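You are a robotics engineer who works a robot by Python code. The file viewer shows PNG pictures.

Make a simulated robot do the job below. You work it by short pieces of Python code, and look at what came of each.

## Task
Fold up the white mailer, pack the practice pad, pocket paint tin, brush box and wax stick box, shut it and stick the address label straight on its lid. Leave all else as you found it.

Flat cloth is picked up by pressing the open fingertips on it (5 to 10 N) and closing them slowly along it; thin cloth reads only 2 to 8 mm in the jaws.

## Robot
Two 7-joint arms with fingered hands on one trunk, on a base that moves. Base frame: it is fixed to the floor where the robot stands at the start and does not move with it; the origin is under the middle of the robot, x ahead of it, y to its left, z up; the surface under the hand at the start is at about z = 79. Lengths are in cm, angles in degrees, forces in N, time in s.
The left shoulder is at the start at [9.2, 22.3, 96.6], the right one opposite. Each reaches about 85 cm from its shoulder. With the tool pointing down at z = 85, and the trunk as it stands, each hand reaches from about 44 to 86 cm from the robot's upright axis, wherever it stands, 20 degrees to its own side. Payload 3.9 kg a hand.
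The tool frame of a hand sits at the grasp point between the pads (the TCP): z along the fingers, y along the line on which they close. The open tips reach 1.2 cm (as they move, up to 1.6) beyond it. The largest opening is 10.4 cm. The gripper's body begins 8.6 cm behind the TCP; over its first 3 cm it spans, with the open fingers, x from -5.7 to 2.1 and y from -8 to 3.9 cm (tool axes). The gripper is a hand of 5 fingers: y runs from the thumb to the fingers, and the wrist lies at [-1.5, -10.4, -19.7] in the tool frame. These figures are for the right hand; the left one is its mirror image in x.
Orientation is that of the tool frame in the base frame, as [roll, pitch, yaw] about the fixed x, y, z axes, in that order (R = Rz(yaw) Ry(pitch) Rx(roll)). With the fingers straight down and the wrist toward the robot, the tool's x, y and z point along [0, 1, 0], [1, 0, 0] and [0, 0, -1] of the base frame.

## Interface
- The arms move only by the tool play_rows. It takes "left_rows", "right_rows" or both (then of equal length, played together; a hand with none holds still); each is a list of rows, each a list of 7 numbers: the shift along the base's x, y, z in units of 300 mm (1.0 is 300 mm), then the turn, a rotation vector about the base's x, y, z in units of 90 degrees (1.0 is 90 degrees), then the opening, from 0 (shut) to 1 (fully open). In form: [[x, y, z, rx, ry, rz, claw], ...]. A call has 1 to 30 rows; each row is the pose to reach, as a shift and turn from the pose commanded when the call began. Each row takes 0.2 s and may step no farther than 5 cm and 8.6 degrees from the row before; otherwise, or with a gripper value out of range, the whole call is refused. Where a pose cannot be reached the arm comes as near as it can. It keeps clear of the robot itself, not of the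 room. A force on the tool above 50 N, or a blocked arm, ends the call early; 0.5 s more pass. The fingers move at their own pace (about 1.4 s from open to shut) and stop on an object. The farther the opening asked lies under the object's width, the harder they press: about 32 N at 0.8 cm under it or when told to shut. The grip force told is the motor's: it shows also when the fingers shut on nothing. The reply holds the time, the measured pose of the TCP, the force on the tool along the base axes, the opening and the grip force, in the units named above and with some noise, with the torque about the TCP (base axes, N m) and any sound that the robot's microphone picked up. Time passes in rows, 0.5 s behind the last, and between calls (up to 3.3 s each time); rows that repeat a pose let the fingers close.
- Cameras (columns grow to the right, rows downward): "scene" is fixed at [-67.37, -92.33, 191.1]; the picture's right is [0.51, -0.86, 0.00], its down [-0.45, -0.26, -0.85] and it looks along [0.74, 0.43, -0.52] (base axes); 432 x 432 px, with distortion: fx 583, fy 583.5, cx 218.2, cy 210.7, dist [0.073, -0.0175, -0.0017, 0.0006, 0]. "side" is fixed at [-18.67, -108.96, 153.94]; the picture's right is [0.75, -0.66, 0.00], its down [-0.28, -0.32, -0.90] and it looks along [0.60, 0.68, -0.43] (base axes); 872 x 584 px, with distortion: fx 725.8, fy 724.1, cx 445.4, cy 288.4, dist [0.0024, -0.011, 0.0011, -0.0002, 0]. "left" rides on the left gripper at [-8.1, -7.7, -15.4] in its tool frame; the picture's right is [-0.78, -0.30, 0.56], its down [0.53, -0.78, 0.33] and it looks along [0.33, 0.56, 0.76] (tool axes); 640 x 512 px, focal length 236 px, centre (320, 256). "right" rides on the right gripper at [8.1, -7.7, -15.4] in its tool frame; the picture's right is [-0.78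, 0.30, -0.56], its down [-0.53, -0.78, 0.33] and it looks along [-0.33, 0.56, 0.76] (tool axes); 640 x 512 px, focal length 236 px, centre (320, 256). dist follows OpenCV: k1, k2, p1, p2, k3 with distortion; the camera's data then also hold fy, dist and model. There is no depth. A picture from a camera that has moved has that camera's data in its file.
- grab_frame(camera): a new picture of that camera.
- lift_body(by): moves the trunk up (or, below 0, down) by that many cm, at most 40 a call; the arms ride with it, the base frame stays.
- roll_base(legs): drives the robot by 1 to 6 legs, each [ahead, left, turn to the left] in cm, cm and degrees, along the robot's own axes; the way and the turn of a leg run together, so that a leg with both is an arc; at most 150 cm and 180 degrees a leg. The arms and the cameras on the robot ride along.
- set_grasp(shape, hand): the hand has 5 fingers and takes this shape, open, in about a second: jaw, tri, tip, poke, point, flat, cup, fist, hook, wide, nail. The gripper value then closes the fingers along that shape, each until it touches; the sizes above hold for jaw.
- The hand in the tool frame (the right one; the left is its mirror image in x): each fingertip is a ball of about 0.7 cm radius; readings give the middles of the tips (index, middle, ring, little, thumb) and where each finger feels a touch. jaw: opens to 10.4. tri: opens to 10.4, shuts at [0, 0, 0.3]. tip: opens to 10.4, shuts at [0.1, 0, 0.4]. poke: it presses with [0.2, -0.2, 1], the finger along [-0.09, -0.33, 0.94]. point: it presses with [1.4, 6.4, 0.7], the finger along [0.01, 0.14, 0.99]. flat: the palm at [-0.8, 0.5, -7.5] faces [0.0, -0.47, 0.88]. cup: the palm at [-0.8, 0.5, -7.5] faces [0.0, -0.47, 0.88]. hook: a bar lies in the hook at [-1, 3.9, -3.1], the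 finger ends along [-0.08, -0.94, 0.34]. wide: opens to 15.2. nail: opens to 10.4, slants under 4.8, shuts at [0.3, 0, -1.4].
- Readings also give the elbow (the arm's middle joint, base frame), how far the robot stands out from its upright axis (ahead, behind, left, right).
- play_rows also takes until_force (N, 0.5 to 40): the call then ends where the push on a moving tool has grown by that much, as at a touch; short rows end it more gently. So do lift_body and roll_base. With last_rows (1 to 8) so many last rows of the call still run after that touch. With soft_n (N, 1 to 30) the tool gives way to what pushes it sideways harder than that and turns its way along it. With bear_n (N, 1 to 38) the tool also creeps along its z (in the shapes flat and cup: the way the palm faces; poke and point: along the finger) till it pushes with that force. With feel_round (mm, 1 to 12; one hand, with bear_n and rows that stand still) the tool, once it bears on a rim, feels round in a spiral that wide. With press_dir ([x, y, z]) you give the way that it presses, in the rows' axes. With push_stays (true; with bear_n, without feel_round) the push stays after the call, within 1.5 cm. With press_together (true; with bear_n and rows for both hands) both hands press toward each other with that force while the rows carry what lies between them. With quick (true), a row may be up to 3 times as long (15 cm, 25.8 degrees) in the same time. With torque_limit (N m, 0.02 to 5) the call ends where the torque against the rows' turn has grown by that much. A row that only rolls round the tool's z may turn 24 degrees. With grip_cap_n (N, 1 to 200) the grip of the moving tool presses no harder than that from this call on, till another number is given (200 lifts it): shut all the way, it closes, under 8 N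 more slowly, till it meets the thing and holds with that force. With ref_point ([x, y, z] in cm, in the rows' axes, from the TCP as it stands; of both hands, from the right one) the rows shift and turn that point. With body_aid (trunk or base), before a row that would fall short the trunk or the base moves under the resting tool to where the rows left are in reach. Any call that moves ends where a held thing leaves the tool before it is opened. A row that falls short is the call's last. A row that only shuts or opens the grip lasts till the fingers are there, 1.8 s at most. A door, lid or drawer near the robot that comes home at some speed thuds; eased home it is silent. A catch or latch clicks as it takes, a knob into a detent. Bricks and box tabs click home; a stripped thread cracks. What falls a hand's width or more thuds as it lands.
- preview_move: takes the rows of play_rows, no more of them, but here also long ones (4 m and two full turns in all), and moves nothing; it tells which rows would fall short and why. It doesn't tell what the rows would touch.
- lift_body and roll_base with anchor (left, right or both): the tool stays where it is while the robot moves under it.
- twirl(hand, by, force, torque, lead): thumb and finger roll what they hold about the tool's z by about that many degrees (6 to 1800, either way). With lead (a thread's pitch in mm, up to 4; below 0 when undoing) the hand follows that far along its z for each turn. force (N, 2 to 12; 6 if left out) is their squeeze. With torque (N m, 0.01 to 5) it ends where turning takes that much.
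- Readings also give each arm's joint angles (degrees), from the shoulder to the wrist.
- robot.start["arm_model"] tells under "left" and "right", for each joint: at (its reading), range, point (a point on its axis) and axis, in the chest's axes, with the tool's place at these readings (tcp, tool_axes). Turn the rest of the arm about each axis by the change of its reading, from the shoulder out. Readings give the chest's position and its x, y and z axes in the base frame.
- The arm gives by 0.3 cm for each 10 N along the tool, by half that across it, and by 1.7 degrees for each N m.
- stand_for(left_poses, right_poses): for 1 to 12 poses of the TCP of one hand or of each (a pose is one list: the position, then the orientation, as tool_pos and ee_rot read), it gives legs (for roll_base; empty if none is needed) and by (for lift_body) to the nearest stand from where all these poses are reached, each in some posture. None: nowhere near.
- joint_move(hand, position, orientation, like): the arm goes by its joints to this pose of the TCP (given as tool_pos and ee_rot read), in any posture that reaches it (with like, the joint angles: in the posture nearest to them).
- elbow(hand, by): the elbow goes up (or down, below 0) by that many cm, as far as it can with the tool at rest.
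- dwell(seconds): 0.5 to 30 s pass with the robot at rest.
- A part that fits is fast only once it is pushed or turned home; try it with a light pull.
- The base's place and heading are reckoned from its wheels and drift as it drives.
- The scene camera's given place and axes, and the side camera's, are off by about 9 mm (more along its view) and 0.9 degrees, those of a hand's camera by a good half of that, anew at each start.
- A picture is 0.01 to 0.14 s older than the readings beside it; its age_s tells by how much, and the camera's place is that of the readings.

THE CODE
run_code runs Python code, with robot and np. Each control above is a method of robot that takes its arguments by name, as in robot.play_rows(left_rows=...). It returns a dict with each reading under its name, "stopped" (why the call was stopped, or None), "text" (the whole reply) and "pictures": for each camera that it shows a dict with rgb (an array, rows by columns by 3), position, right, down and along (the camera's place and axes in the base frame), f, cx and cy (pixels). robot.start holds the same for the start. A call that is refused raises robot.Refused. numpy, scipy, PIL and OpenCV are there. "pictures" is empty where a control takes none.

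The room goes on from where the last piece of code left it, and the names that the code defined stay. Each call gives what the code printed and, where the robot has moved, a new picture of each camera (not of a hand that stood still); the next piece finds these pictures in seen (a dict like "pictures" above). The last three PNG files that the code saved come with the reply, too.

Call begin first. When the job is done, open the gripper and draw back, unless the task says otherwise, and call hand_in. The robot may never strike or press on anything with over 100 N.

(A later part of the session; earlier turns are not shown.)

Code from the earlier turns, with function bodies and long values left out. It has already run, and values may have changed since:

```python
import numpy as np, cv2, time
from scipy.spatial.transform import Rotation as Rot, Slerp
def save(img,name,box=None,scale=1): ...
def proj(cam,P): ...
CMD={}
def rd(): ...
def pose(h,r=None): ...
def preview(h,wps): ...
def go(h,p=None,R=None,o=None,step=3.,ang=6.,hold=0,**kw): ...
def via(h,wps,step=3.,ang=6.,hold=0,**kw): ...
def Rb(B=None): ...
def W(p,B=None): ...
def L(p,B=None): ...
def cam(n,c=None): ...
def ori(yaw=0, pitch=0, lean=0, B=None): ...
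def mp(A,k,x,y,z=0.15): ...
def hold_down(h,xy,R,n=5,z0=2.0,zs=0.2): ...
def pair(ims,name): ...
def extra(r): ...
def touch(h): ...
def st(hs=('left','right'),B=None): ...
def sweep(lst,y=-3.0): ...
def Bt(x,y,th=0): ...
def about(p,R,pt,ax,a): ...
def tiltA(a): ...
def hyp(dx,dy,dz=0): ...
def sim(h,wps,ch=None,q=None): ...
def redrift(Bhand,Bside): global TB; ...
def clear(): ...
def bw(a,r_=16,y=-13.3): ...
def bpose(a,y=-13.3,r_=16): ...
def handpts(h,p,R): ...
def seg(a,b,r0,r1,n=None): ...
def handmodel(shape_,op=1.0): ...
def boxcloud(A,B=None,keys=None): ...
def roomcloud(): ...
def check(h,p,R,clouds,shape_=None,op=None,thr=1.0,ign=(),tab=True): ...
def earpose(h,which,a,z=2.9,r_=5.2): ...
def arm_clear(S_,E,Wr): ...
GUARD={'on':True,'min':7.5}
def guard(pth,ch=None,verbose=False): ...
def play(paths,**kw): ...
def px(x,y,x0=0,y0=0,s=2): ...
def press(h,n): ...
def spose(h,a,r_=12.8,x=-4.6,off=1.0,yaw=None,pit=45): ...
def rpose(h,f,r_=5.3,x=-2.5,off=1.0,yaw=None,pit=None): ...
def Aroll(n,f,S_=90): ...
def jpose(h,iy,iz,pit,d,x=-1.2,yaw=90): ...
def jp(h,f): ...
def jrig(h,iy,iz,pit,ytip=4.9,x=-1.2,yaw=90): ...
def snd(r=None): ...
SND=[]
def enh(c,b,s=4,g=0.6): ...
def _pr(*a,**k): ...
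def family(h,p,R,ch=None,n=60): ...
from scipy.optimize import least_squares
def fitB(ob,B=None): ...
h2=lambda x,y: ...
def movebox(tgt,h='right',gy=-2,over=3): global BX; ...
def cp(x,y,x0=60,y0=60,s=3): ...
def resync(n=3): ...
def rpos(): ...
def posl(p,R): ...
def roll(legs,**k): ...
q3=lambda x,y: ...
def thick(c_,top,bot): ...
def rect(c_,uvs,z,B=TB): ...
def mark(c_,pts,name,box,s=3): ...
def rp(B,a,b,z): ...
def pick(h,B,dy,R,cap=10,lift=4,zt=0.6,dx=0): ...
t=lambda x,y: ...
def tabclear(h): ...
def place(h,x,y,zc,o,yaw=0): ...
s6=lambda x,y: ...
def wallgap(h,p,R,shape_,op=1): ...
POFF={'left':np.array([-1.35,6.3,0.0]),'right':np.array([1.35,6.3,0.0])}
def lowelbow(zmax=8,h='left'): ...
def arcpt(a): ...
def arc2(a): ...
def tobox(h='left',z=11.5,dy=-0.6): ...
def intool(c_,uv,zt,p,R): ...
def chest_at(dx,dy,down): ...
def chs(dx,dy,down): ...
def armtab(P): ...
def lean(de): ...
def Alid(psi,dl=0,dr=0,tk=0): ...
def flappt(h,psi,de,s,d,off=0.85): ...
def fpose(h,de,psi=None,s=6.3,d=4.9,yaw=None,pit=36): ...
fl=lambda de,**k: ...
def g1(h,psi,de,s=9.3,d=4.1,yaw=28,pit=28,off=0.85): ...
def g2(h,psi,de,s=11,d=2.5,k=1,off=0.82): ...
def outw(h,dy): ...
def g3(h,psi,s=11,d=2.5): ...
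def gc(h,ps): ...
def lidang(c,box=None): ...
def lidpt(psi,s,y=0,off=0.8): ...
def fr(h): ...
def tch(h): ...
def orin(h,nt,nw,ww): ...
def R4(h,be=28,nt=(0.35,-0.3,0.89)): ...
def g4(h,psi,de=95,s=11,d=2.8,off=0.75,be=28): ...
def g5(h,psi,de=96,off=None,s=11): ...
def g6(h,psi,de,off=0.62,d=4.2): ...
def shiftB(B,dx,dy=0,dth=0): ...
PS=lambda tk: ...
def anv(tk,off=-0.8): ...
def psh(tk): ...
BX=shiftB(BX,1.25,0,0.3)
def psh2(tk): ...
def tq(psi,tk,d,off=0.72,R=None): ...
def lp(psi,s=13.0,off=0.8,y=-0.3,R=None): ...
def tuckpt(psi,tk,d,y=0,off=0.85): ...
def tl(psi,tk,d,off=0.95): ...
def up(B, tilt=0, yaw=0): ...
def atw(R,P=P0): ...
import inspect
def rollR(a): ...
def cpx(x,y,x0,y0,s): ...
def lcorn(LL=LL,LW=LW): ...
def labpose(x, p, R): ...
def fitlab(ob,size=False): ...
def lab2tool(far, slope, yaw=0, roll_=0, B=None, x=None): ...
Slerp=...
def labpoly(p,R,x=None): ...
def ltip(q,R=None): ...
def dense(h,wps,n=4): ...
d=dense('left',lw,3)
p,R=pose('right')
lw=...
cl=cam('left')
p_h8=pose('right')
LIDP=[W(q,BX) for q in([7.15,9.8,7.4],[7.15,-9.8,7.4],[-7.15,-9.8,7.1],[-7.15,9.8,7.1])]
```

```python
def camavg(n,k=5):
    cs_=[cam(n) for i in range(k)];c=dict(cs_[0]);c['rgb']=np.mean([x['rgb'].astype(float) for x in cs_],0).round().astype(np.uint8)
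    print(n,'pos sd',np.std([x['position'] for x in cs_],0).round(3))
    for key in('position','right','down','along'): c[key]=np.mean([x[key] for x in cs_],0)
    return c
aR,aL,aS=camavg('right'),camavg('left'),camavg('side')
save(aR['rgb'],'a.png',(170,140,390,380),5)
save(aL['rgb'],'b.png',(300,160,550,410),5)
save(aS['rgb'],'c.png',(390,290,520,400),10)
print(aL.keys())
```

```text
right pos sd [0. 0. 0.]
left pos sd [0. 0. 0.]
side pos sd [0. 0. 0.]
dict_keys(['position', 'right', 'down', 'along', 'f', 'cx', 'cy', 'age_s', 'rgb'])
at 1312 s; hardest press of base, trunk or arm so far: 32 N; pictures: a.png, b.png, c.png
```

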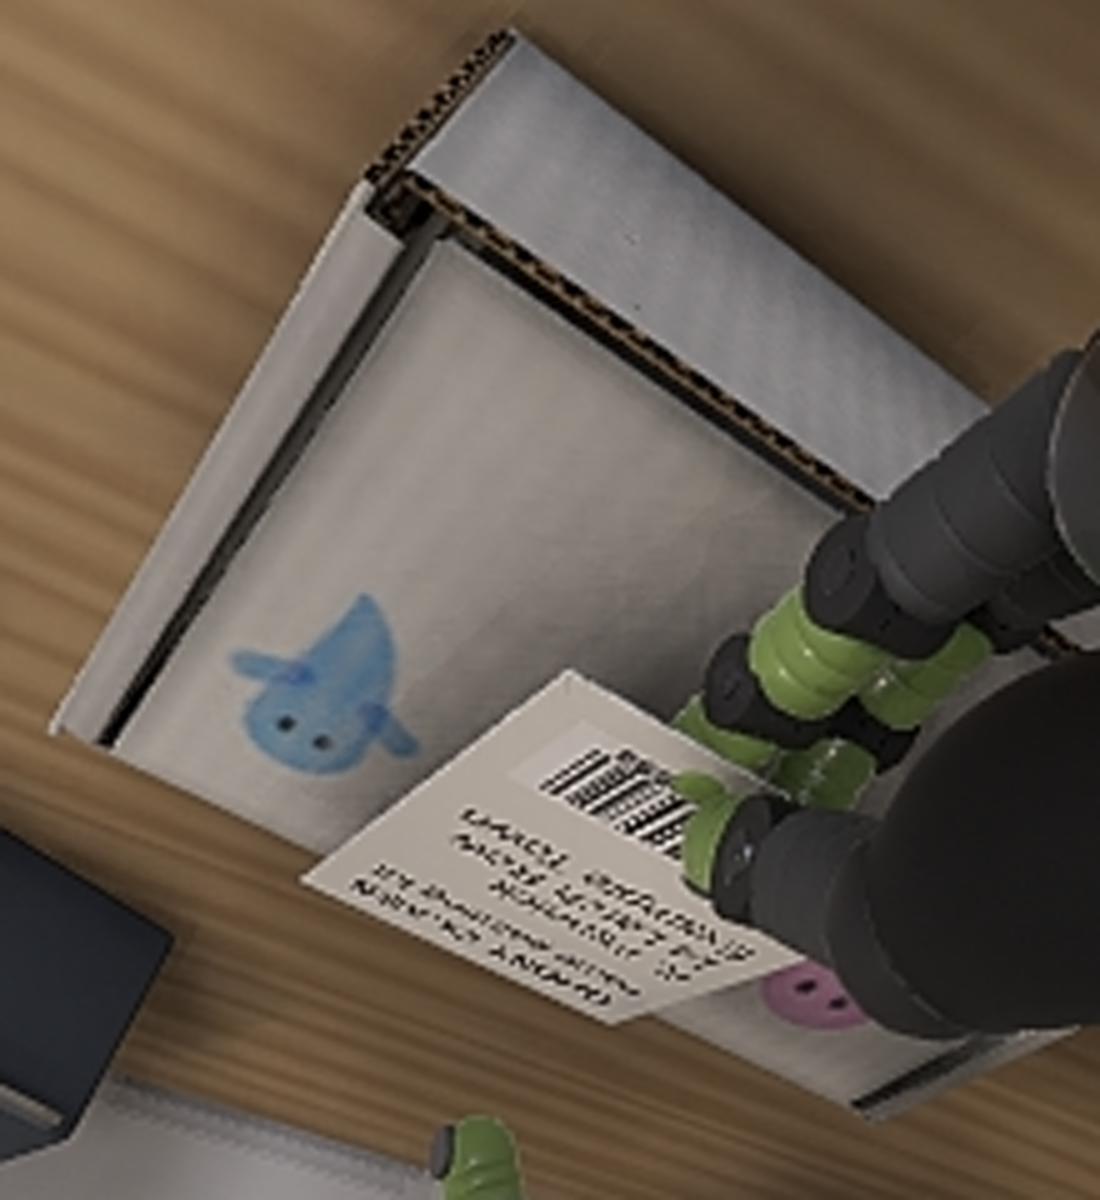

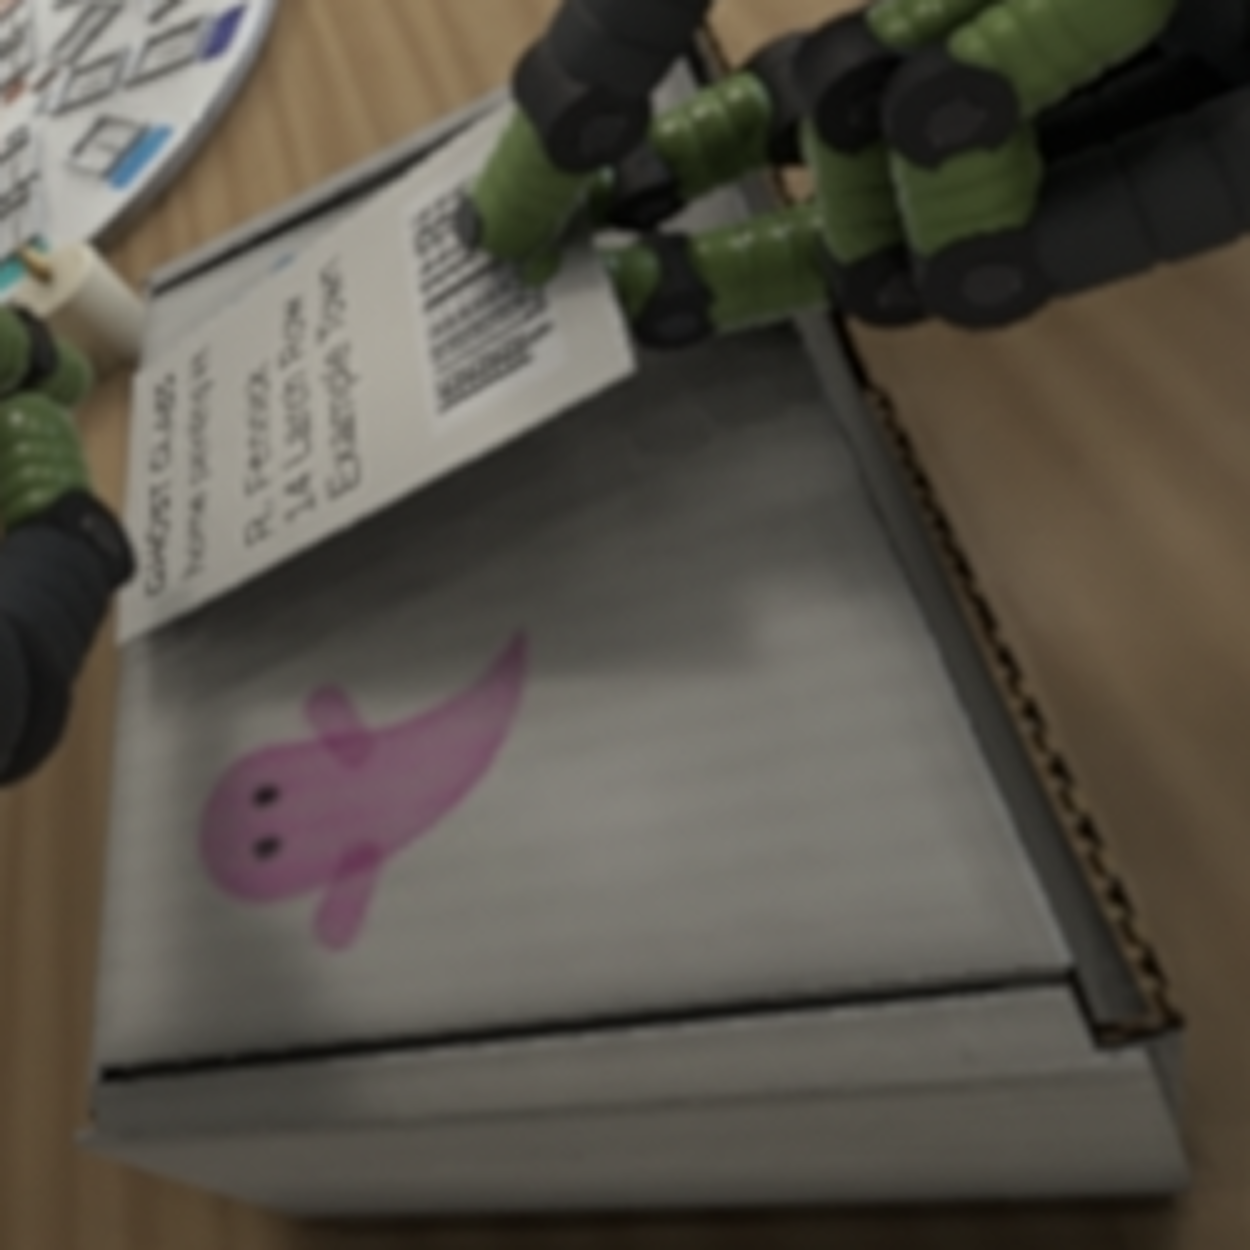

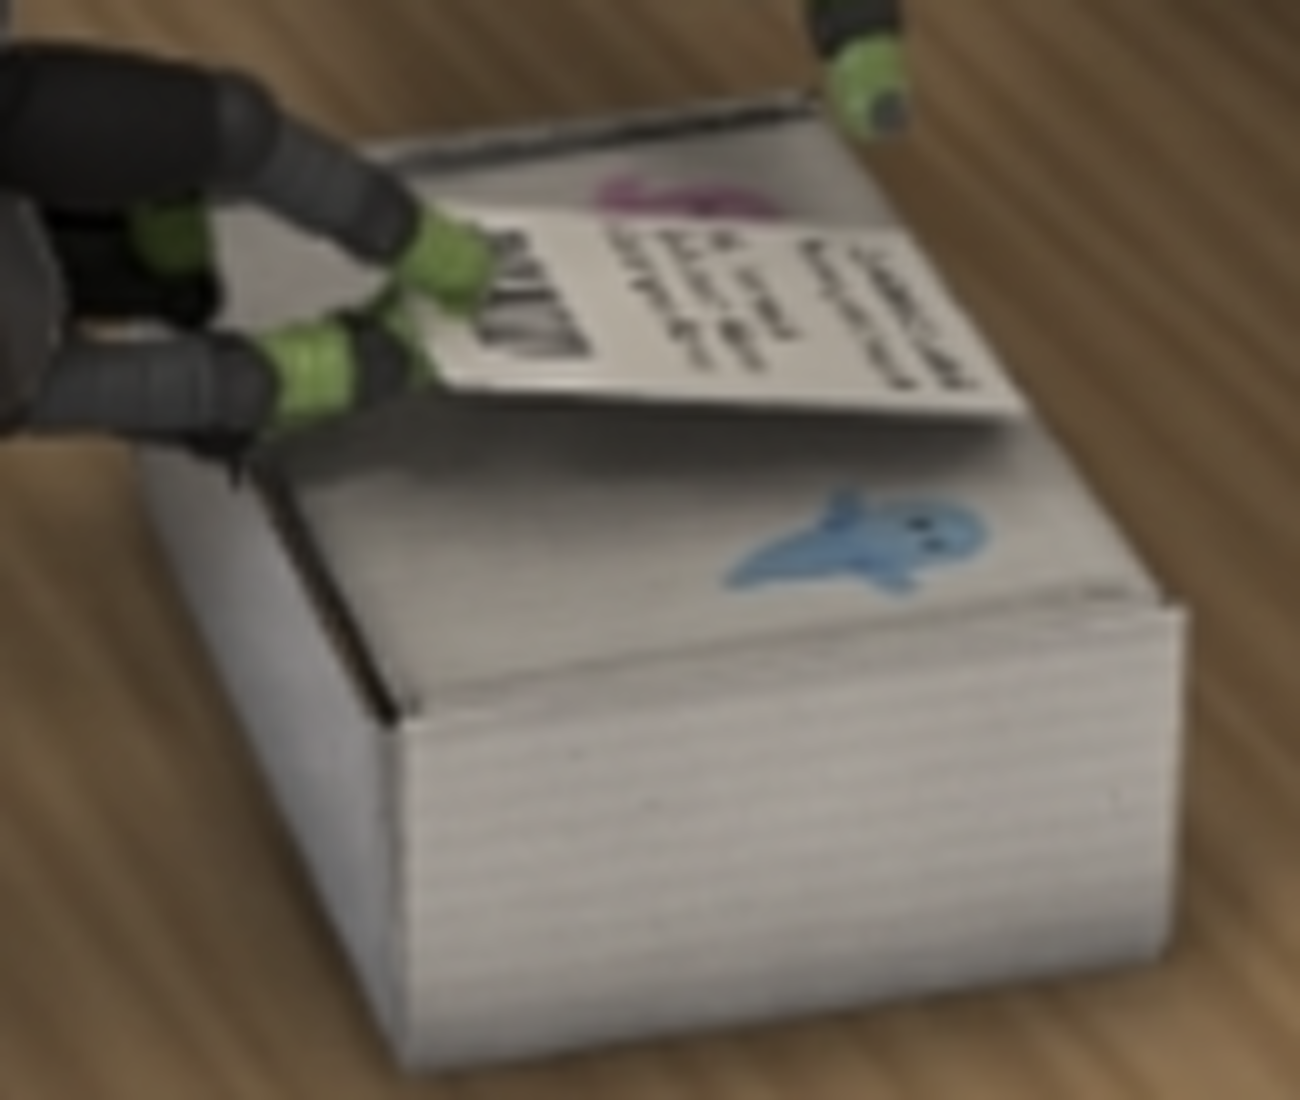

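```python
RLID=Rb(BX)*Rot.from_euler('y',-1.3,degrees=True);OLID=W([0,0,7.25],BX)
def camadj(c,d):
    c2=dict(c);r_=Rot.from_rotvec(np.radians(d[3:6]));c2['position']=np.asarray(c['position'])+d[:3]
    for k in('right','down','along'):c2[k]=r_.apply(c[k])
    return c2
def pj(c,p): return np.asarray(proj(c,p)).ravel()[:2]
FE={'bR':[3.6,-7.3],'bL':[3.6,-6.5],'bT':[-0.5,-7.7],'pR':[3.2,5.6],'pL':[3.2,6.5],'pT':[-2,3.8]}
def bundle(cams,obs,lab0,flat=False):
    names=list(cams);fk=list(FE)
    def unpack(x):
        lab=x[:6];a,b,ll,lw_=x[6:10];fe={k:x[10+2*i:12+2*i] for i,k in enumerate(fk)};o=10+2*len(fk)
        return lab,a,b,ll,lw_,fe,{n:x[o+6*i:o+6*i+6] for i,n in enumerate(names)}
    def pts(x):
        lab,a,b,ll,lw_,fe,dc=unpack(x)
        P={'FR':[-a,-b,0],'FL':[-a,b,0],'BR':[a,-b,0],'BL':[a,b,0]}
        for k in fe:P[k]=[*fe[k],0]
        Rl=Rot.from_euler('ZYX',[lab[5],lab[4],lab[3]],degrees=True)
        for k,v in lcorn(ll,lw_).items():P[k]=lab[:3]+Rl.apply(np.array(v)-[ll/2,0,0])
        return {k:np.array(v,float) for k,v in P.items()}
    def f(x):
        lab,a,b,ll,lw_,fe,dc=unpack(x);P={k:OLID+RLID.apply(v) for k,v in pts(x).items()};C={n:camadj(cams[n],dc[n]) for n in names};res=[]
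        for n,k,uv,w in obs:
            if isinstance(k,tuple):
                u1,u2=pj(C[n],P[k[0]]),pj(C[n],P[k[1]]);d=(u2-u1)/np.linalg.norm(u2-u1);res.append([w*(d[0]*(uv-u1)[1]-d[1]*(uv-u1)[0])])
            else:res.append(w*(pj(C[n],P[k])-uv))
        res.append([(a-7.1)/0.2*.5,(b-9.7)/0.2*.5,(ll-11.4)/0.1*.5,(lw_-7.5)/0.1*.5])
        for k in fk:res.append((fe[k]-FE[k])*0.3)
        for n in names:res.append(np.r_[dc[n][:3]/(0.4 if n!='S' else 1),dc[n][3:]/0.7]*.5)
        if flat:res.append([(lab[2]-0.03)*30,lab[3]*3,lab[4]*3])
        return np.concatenate(res)
    x0=np.r_[lab0,7.1,9.7,11.4,7.5,np.ravel([FE[k] for k in fk]),np.zeros(6*len(names))]
    s=least_squares(f,x0,loss='soft_l1');lab,a,b,ll,lw_,fe,dc=unpack(s.x)
    cov=np.linalg.inv(s.jac.T@s.jac)*0.25
    print('label centre',lab[:3].round(2),'roll,slope,yaw',lab[3:].round(1),'sd',np.sqrt(np.diag(cov))[:6].round(2));print('a b ll lw',np.round([a,b,ll,lw_],2));print({k:v.round(2).tolist() for k,v in fe.items()})
    for n in names:print(n,dc[n].round(2))
    print('res',s.fun.round(1)[:sum(1 if isinstance(o[1],tuple) else 2 for o in obs)])
    print({k:v.round(2).tolist() for k,v in pts(s.x).items() if k in lcorn()})
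    return lab,dc,fe
r_=lambda x,y:cpx(x,y,170,140,5);l_=lambda x,y:cpx(x,y,300,160,5);s_=lambda x,y:cpx(x,y,390,290,10)
obs=[('R','FR',r_(447,238),1),('R','BR',r_(114,748),1),('R','BL',r_(848,1106),1),('R',('FR','FL'),r_(838,513),1),('R','bR',r_(287,723),1),('R','bL',r_(322,742),1),('R','bT',r_(365,595),1),('R','pR',r_(806,986),1),('R','pL',r_(837,1002),1),
('R','nr',r_(569,669),1),('R','fr',r_(300,880),1),('R','fl',r_(611,1024),1),('R',('fl','nl'),r_(795,962),1),
('L','BL',l_(103,1068),1),('L','FL',l_(1070,968),1),('L','BR',l_(153,297),.7),('L',('FR','FL'),l_(800,335),1),('L','pR',l_(265,796),1),('L','pL',l_(265,847),1),('L','pT',l_(526,627),1),
('L','nl',l_(636,370),1),('L','fl',l_(116,645),1),('L','fr',l_(135,375),.5),('L',('nl','nr'),l_(600,265),.7),
('S','bL',s_(920,523),1),('S','bR',s_(933,545),1),('S','bT',s_(723,584),.7),('S','BL',s_(818,118),.5),('S',('BL','BR'),s_(1100,515),1),('S',('FR','FL'),s_(370,650),.5),('S','nr',s_(442,388),1),('S','fr',s_(1027,413),1),('S','fl',s_(908,229),1)]
lab,dc,fe=bundle({'R':aR,'L':aL,'S':aS},obs,[0,-1.8,2.8,0,13,0])
```

```text
label centre [ 0.76 -1.67  2.52] roll,slope,yaw [-0.4 12.5  0.1] sd [0.04 0.04 0.04 0.4  0.39 0.25]
a b ll lw [ 6.98  9.77 11.41  7.57]
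{'bR': [3.8, -7.4], 'bL': [3.82, -6.64], 'bT': [-0.25, -7.7], 'pR': [3.61, 5.48], 'pL': [3.62, 6.43], 'pT': [-1.56, 3.48]}
R [ 0.13 -0.24 -0.07 -0.11 -0.27 -0.03]
L [-0.16 -0.39  0.23  0.25 -0.28 -0.13]
S [ 0.41 -0.16 -0.12  0.18  0.28 -0.15]
res [-0.1 -0.1  0.  -0.1  0.3 -0.3 -0.4 -0.  -0.   0.  -0.   0.1 -0.  -0.1  0.1 -0.1  0.2  0.2 -0.2 -0.   0.1 -0.1 -0.  -0.1 -0.3 -0.4  0.1  0.1 -0.4  0.5  0.
  0.1  0.   0.1 -0.   0.   0.  -0.4  0.   0.2 -0.1 -0.1  0.2 -0.4  0.1  0.1 -0.  -0.1  0.1  0.2  0.1 -0.3 -0.4  0.1  0.3 -0.3  0.3 -0.2 -0.4  0.2]
{'nr': [-4.8, -5.46, 3.78], 'fr': [6.34, -5.45, 1.31], 'fl': [6.32, 2.12, 1.25], 'nl': [-4.82, 2.11, 3.73]}
at 1312 s; hardest press of base, trunk or arm so far: 32 N; pictures: none, as the robot has not moved
```

```python
def movelab(far_now,far_new,dslope=0,dyaw=0,droll=0,**k):
    p,R=CMD['right'];a=OLID+RLID.apply(far_now);b=OLID+RLID.apply(far_new)
    dR=RLID*Rot.from_euler('ZYX',[dyaw,dslope,droll],degrees=True)*RLID.inv()
    return go('right',b+dR.apply(p-a),dR*R,**k)
movelab([6.33,-1.67,1.28],[5.55,-1.9,0.45],2.5,-0.1,0.4,step=0.3,ang=0.8,hold=4)
st(['right'],BX);print(rd()['right_fingertips'])
aR,aL,aS=camavg('right',3),camavg('left',3),camavg('side',3)
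save(aR['rgb'],'a.png',(170,140,390,380),5)
save(aL['rgb'],'b.png',(300,160,550,410),5)
save(aS['rgb'],'c.png',(390,290,520,400),10)
```

```text
right tcp [-5.14 -1.81 10.3 ] idx [-4.91 -2.7   9.75] thb [-4.62 -1.9  10.89] F [-0.   0.2  0.1] w 0.02 g 5.0 elb [-15. -39.  40.] q [ 110    0 -112  104   68  -78  -62] touch: [[0.9, -0.1, 0.41], [-0.84, -0.14, 0.41], -, -, [0.09, -0.19, 0.38]]
[[0.9, 0.42, 0.4], [-0.91, 0.42, 0.37], [-2.49, -0.38, -6.53], [-3.69, -0.62, -6.96], [0.08, -0.74, 0.28]]
right pos sd [0. 0. 0.]
left pos sd [0. 0. 0.]
side pos sd [0. 0. 0.]
at 1314 s; hardest press of base, trunk or arm so far: 32 N; pictures: scene, right, side, a.png, b.png, c.png
```

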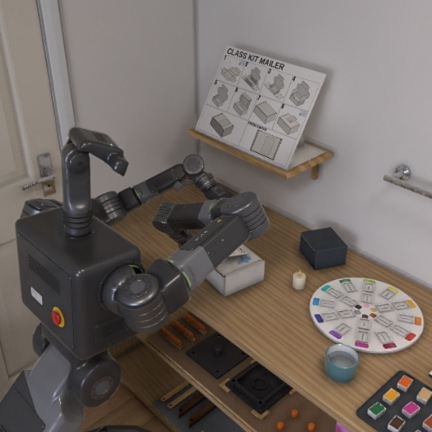

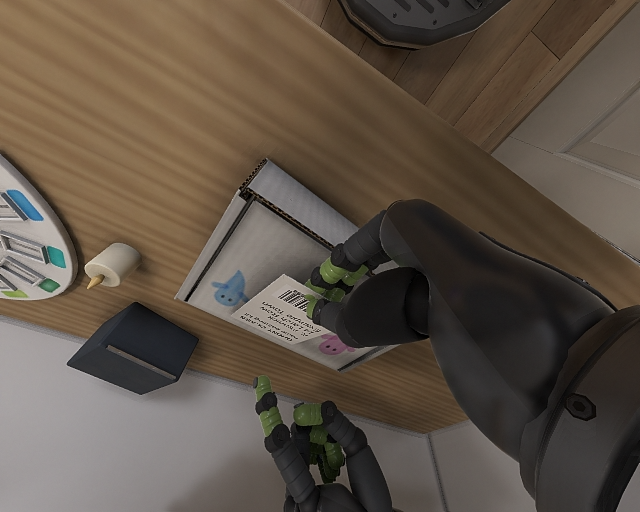

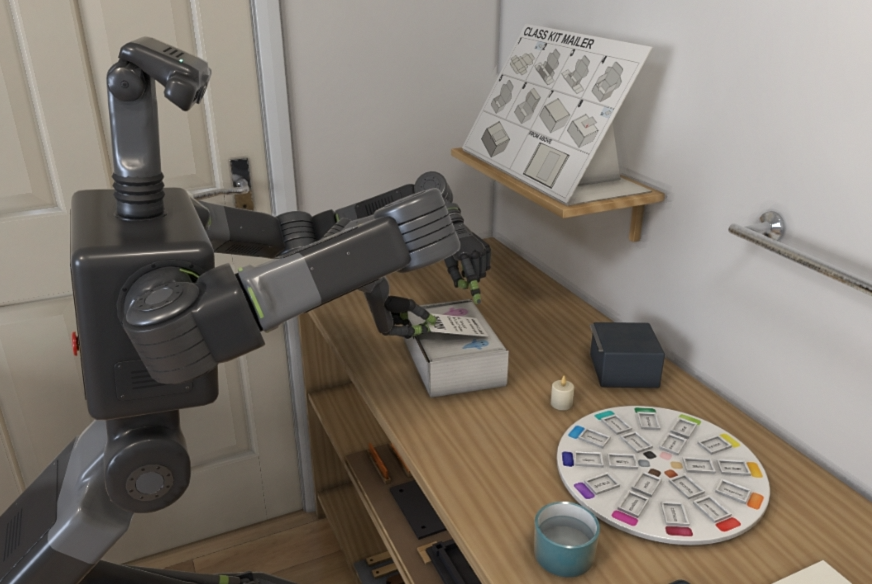

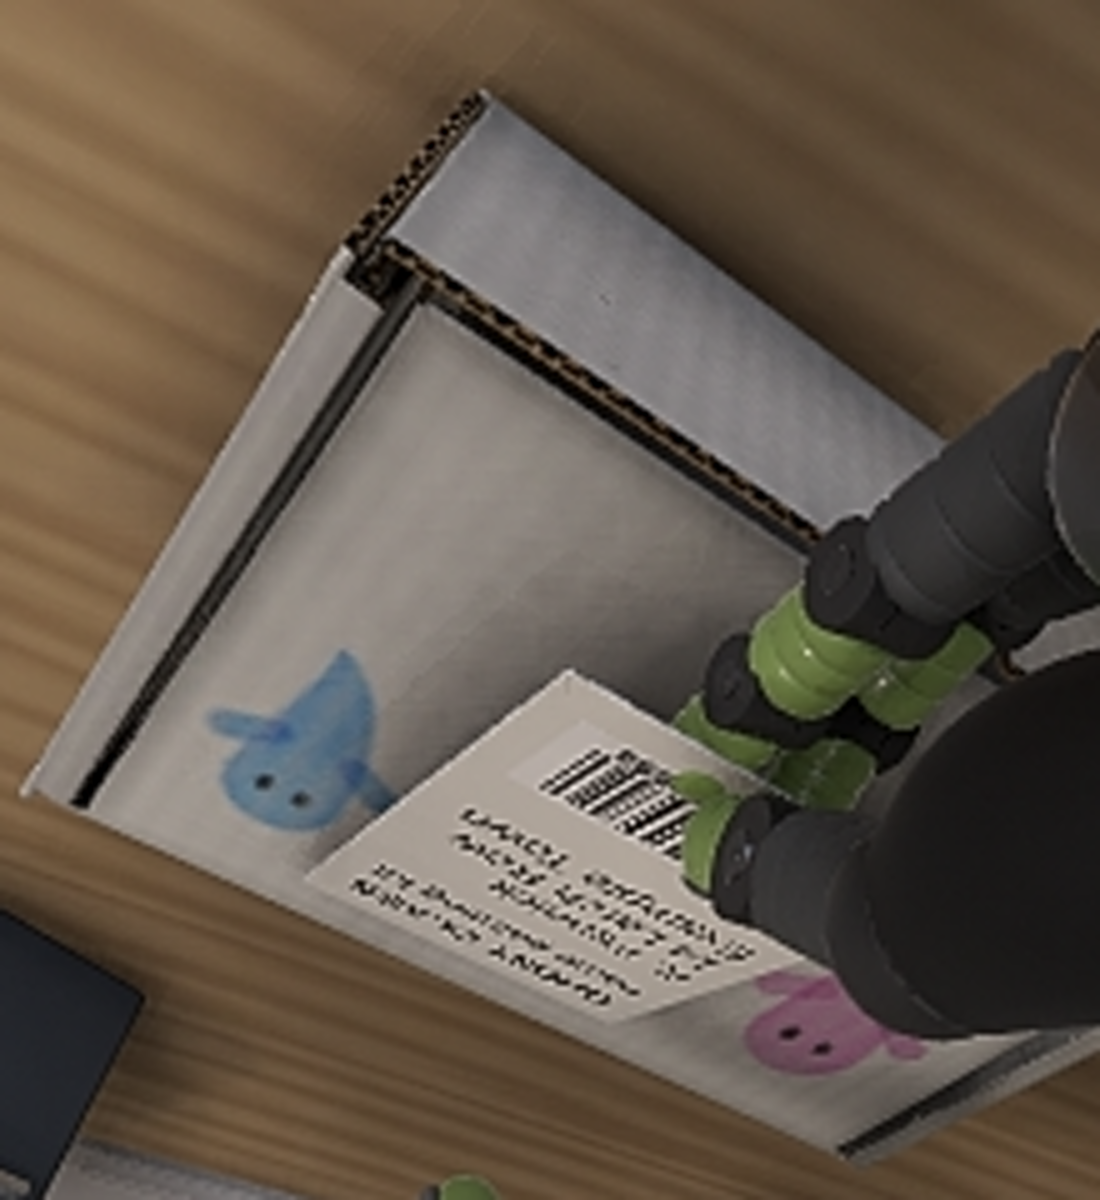

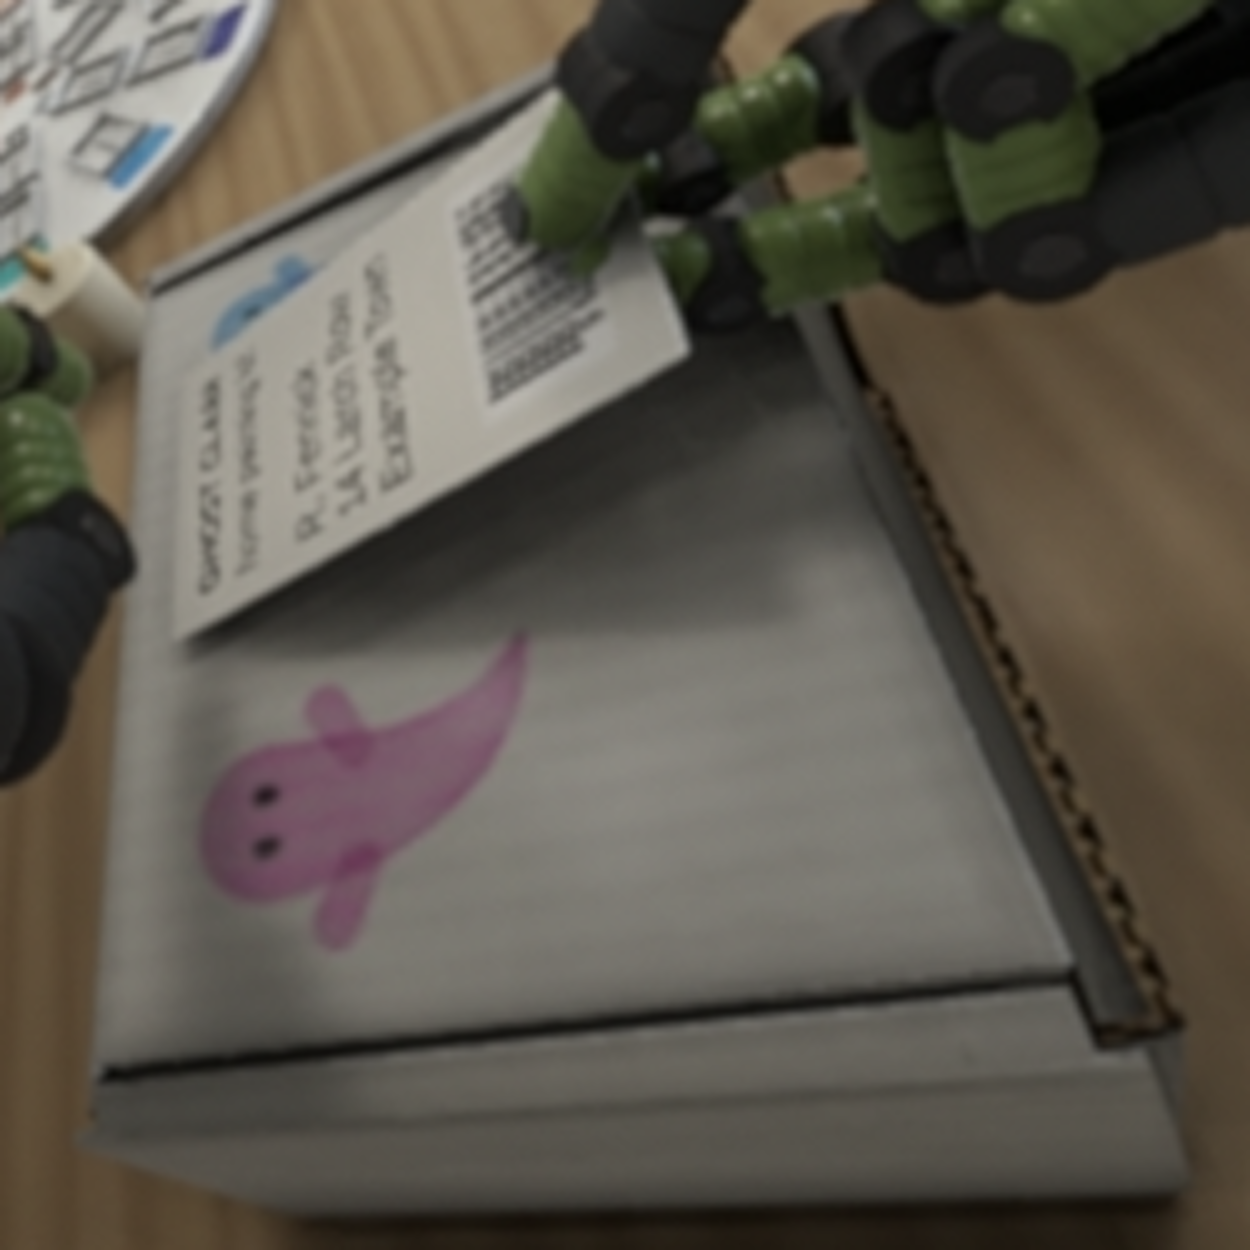

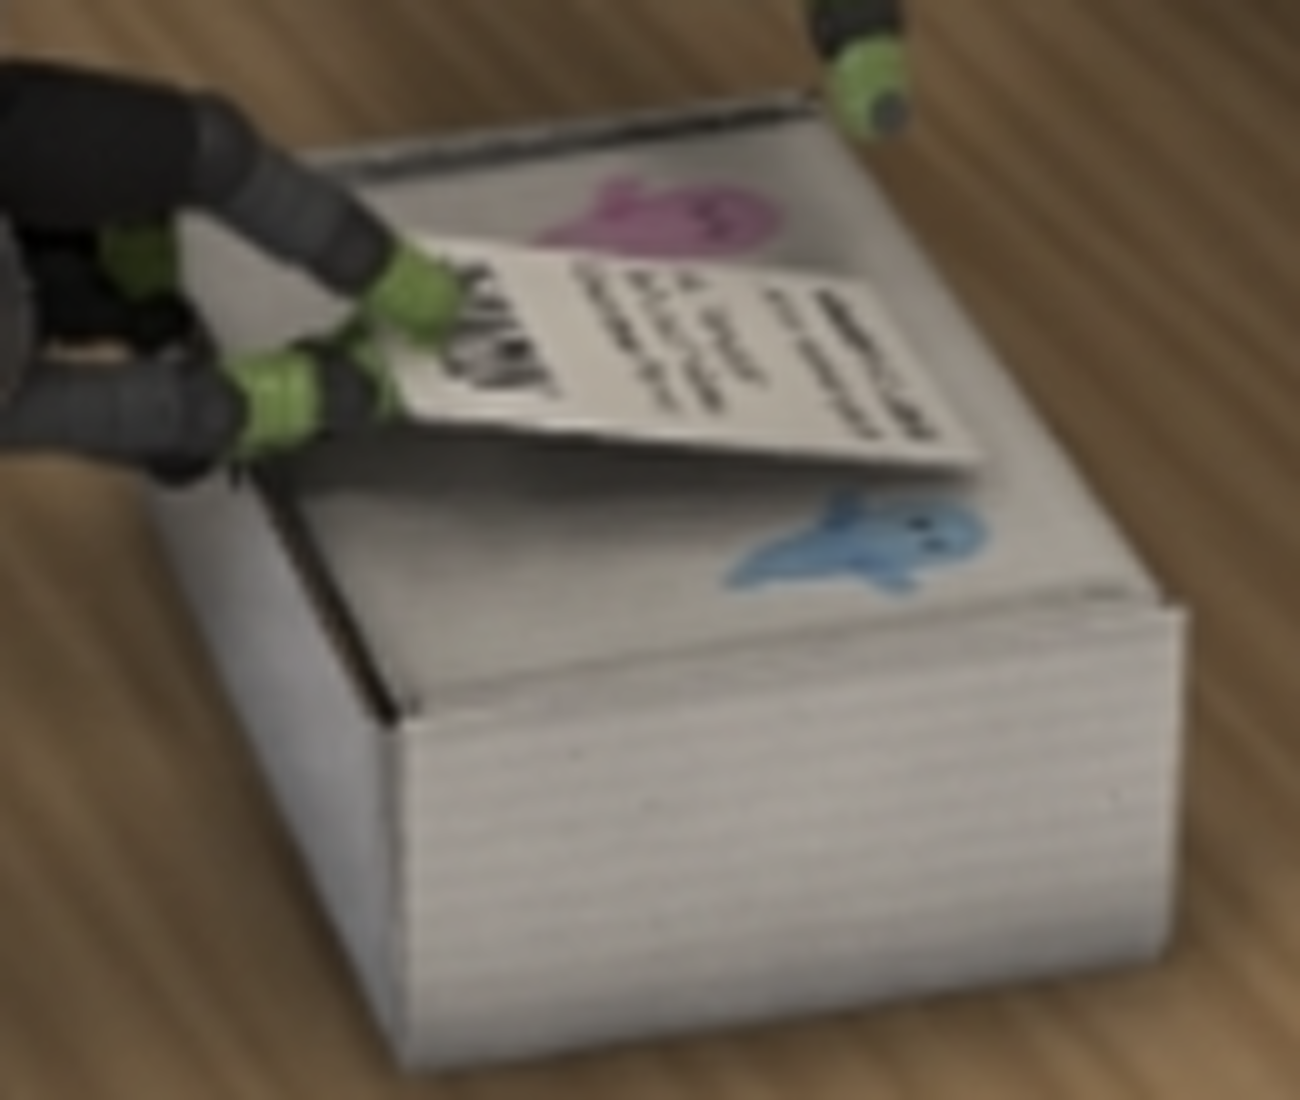

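```python
FE={k:v.tolist() for k,v in fe.items()}
obs=[('R','FR',r_(425,303),1),('R','BR',r_(90,808),1),('R','BL',r_(833,1151),1),('R',('FR','FL'),r_(805,560),1),('R','bR',r_(265,781),1),('R','bL',r_(301,799),1),('R','bT',r_(345,650),1),('R','pR',r_(790,1033),1),('R','pL',r_(822,1049),1),
('R','nr',r_(569,669),1),('R','fr',r_(302,880),1),('R','fl',r_(611,1024),1),('R',('fl','nl'),r_(795,962),1),
('L','BL',l_(103,1068),1),('L','FL',l_(1070,968),1),('L','BR',l_(153,297),.7),('L',('FR','FL'),l_(800,335),1),('L','pR',l_(265,796),1),('L','pL',l_(265,847),1),('L','pT',l_(526,627),1),
('L','nl',l_(692,352),1),('L','fl',l_(175,640),1),('L','fr',l_(186,374),.7),('L',('nl','nr'),l_(648,235),.7),('L',('nr','fr'),l_(550,92),.7),
('S','bL',s_(920,523),1),('S','bR',s_(933,545),1),('S','bT',s_(723,584),.7),('S','BL',s_(818,118),.5),('S',('BL','BR'),s_(1100,515),1),('S',('FR','FL'),s_(370,650),.5),('S','nr',s_(407,417),1),('S','fr',s_(985,467),1),('S','fl',s_(868,280),1)]
lab,dc,fe=bundle({'R':aR,'L':aL,'S':aS},obs,[0,-1.8,2.,0,15,0])
```

```text
label centre [-0.06 -1.92  1.95] roll,slope,yaw [-0.3 15.   0.1] sd [0.04 0.04 0.04 0.36 0.38 0.25]
a b ll lw [ 6.98  9.78 11.38  7.57]
{'bR': [3.82, -7.4], 'bL': [3.82, -6.64], 'bT': [-0.3, -7.72], 'pR': [3.61, 5.5], 'pL': [3.63, 6.46], 'pT': [-1.56, 3.48]}
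R [ 0.   -0.1  -0.04 -0.31 -0.14 -0.09]
L [-0.16 -0.35  0.24  0.2  -0.29 -0.12]
S [ 0.25 -0.23 -0.16  0.17  0.19 -0.15]
res [-0.1  0.  -0.1  0.1  0.4 -0.  -0.2  0.  -0.   0.1 -0.   0.   0.1 -0.2  0.1 -0.2  0.1  0.2 -0.2 -0.2 -0.1  0.1 -0.2 -0.  -0.2 -0.5  0.1  0.1 -0.2  0.5  0.1
  0.1  0.1  0.2  0.1  0.  -0.  -0.4 -0.1  0.1 -0.1 -0.3  0.2 -0.3  0.1  0.1  0.2  0.  -0.  -0.   0.3  0.1 -0.2 -0.5  0.1  0.2 -0.2  0.4 -0.3 -0.4  0. ]
{'nr': [-5.54, -5.71, 3.43], 'fr': [5.45, -5.7, 0.49], 'fl': [5.43, 1.87, 0.46], 'nl': [-5.56, 1.86, 3.4]}
at 1314 s; hardest press of base, trunk or arm so far: 32 N; pictures: none, as the robot has not moved
```

```python
movelab([5.44,-1.92,0.48],[5.57,-1.92,-0.02],0,-0.1,0.3,step=0.15,ang=0.8,hold=3)
st(['right'],BX);print(rd()['right_fingertips'],SND[-2:])
go('left',*ltip([4.6,-2.0,9.5]),step=1,hold=3)
st(B=BX)
aR,aL,aS=camavg('right',2),camavg('left',2),camavg('side',2)
save(aR['rgb'],'a.png',(170,140,390,380),5)
save(aL['rgb'],'b.png',(270,130,520,380),5)
save(aS['rgb'],'c.png',(390,290,520,400),10)
```

```text
right tcp [-5.08 -1.72 10.2 ] idx [-4.84 -2.61  9.64] thb [-4.46 -1.8  10.86] F [-0.1  0.2  2.6] w 0.02 g 5.0 elb [-14. -39.  38.] q [ 110    0 -112  104   67  -77  -61] touch: [[0.94, -0.19, 0.38], [-0.86, -0.17, 0.26], -, -, [-0.08, -0.21, 0.38]]
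[[0.9, 0.42, 0.4], [-0.91, 0.42, 0.37], [-2.49, -0.38, -6.53], [-3.69, -0.62, -6.96], [0.06, -0.84, 0.35]] [(507.1, 'heard', 'click, click'), (638.4, 'click, click')]
left tcp [4.28 4.38 7.55] idx [ 4.52 -1.87  9.2 ] thb [ 3.17  1.76 10.95] F [-0.4  0.2  0.1] w 0.0 g 0.0 elb [-19.  15.  17.] q [ 64  22 -39  66  91 -79 -59] 
right tcp [-5.06 -1.69 10.21] idx [-4.83 -2.58  9.65] thb [-4.44 -1.77 10.88] F [-0.4  1.1  2.8] w 0.02 g 4.9 elb [-14. -39.  38.] q [ 110    0 -112  104   67  -77  -61] touch: [[0.9, -0.13, 0.37], [-0.9, -0.14, 0.28], -, -, [-0.01, -0.22, 0.4]]
right pos sd [0. 0. 0.]
left pos sd [0. 0. 0.]
side pos sd [0. 0. 0.]
at 1317 s; hardest press of base, trunk or arm so far: 32 N; pictures: scene, right, left, side, a.png, b.png, c.png
```

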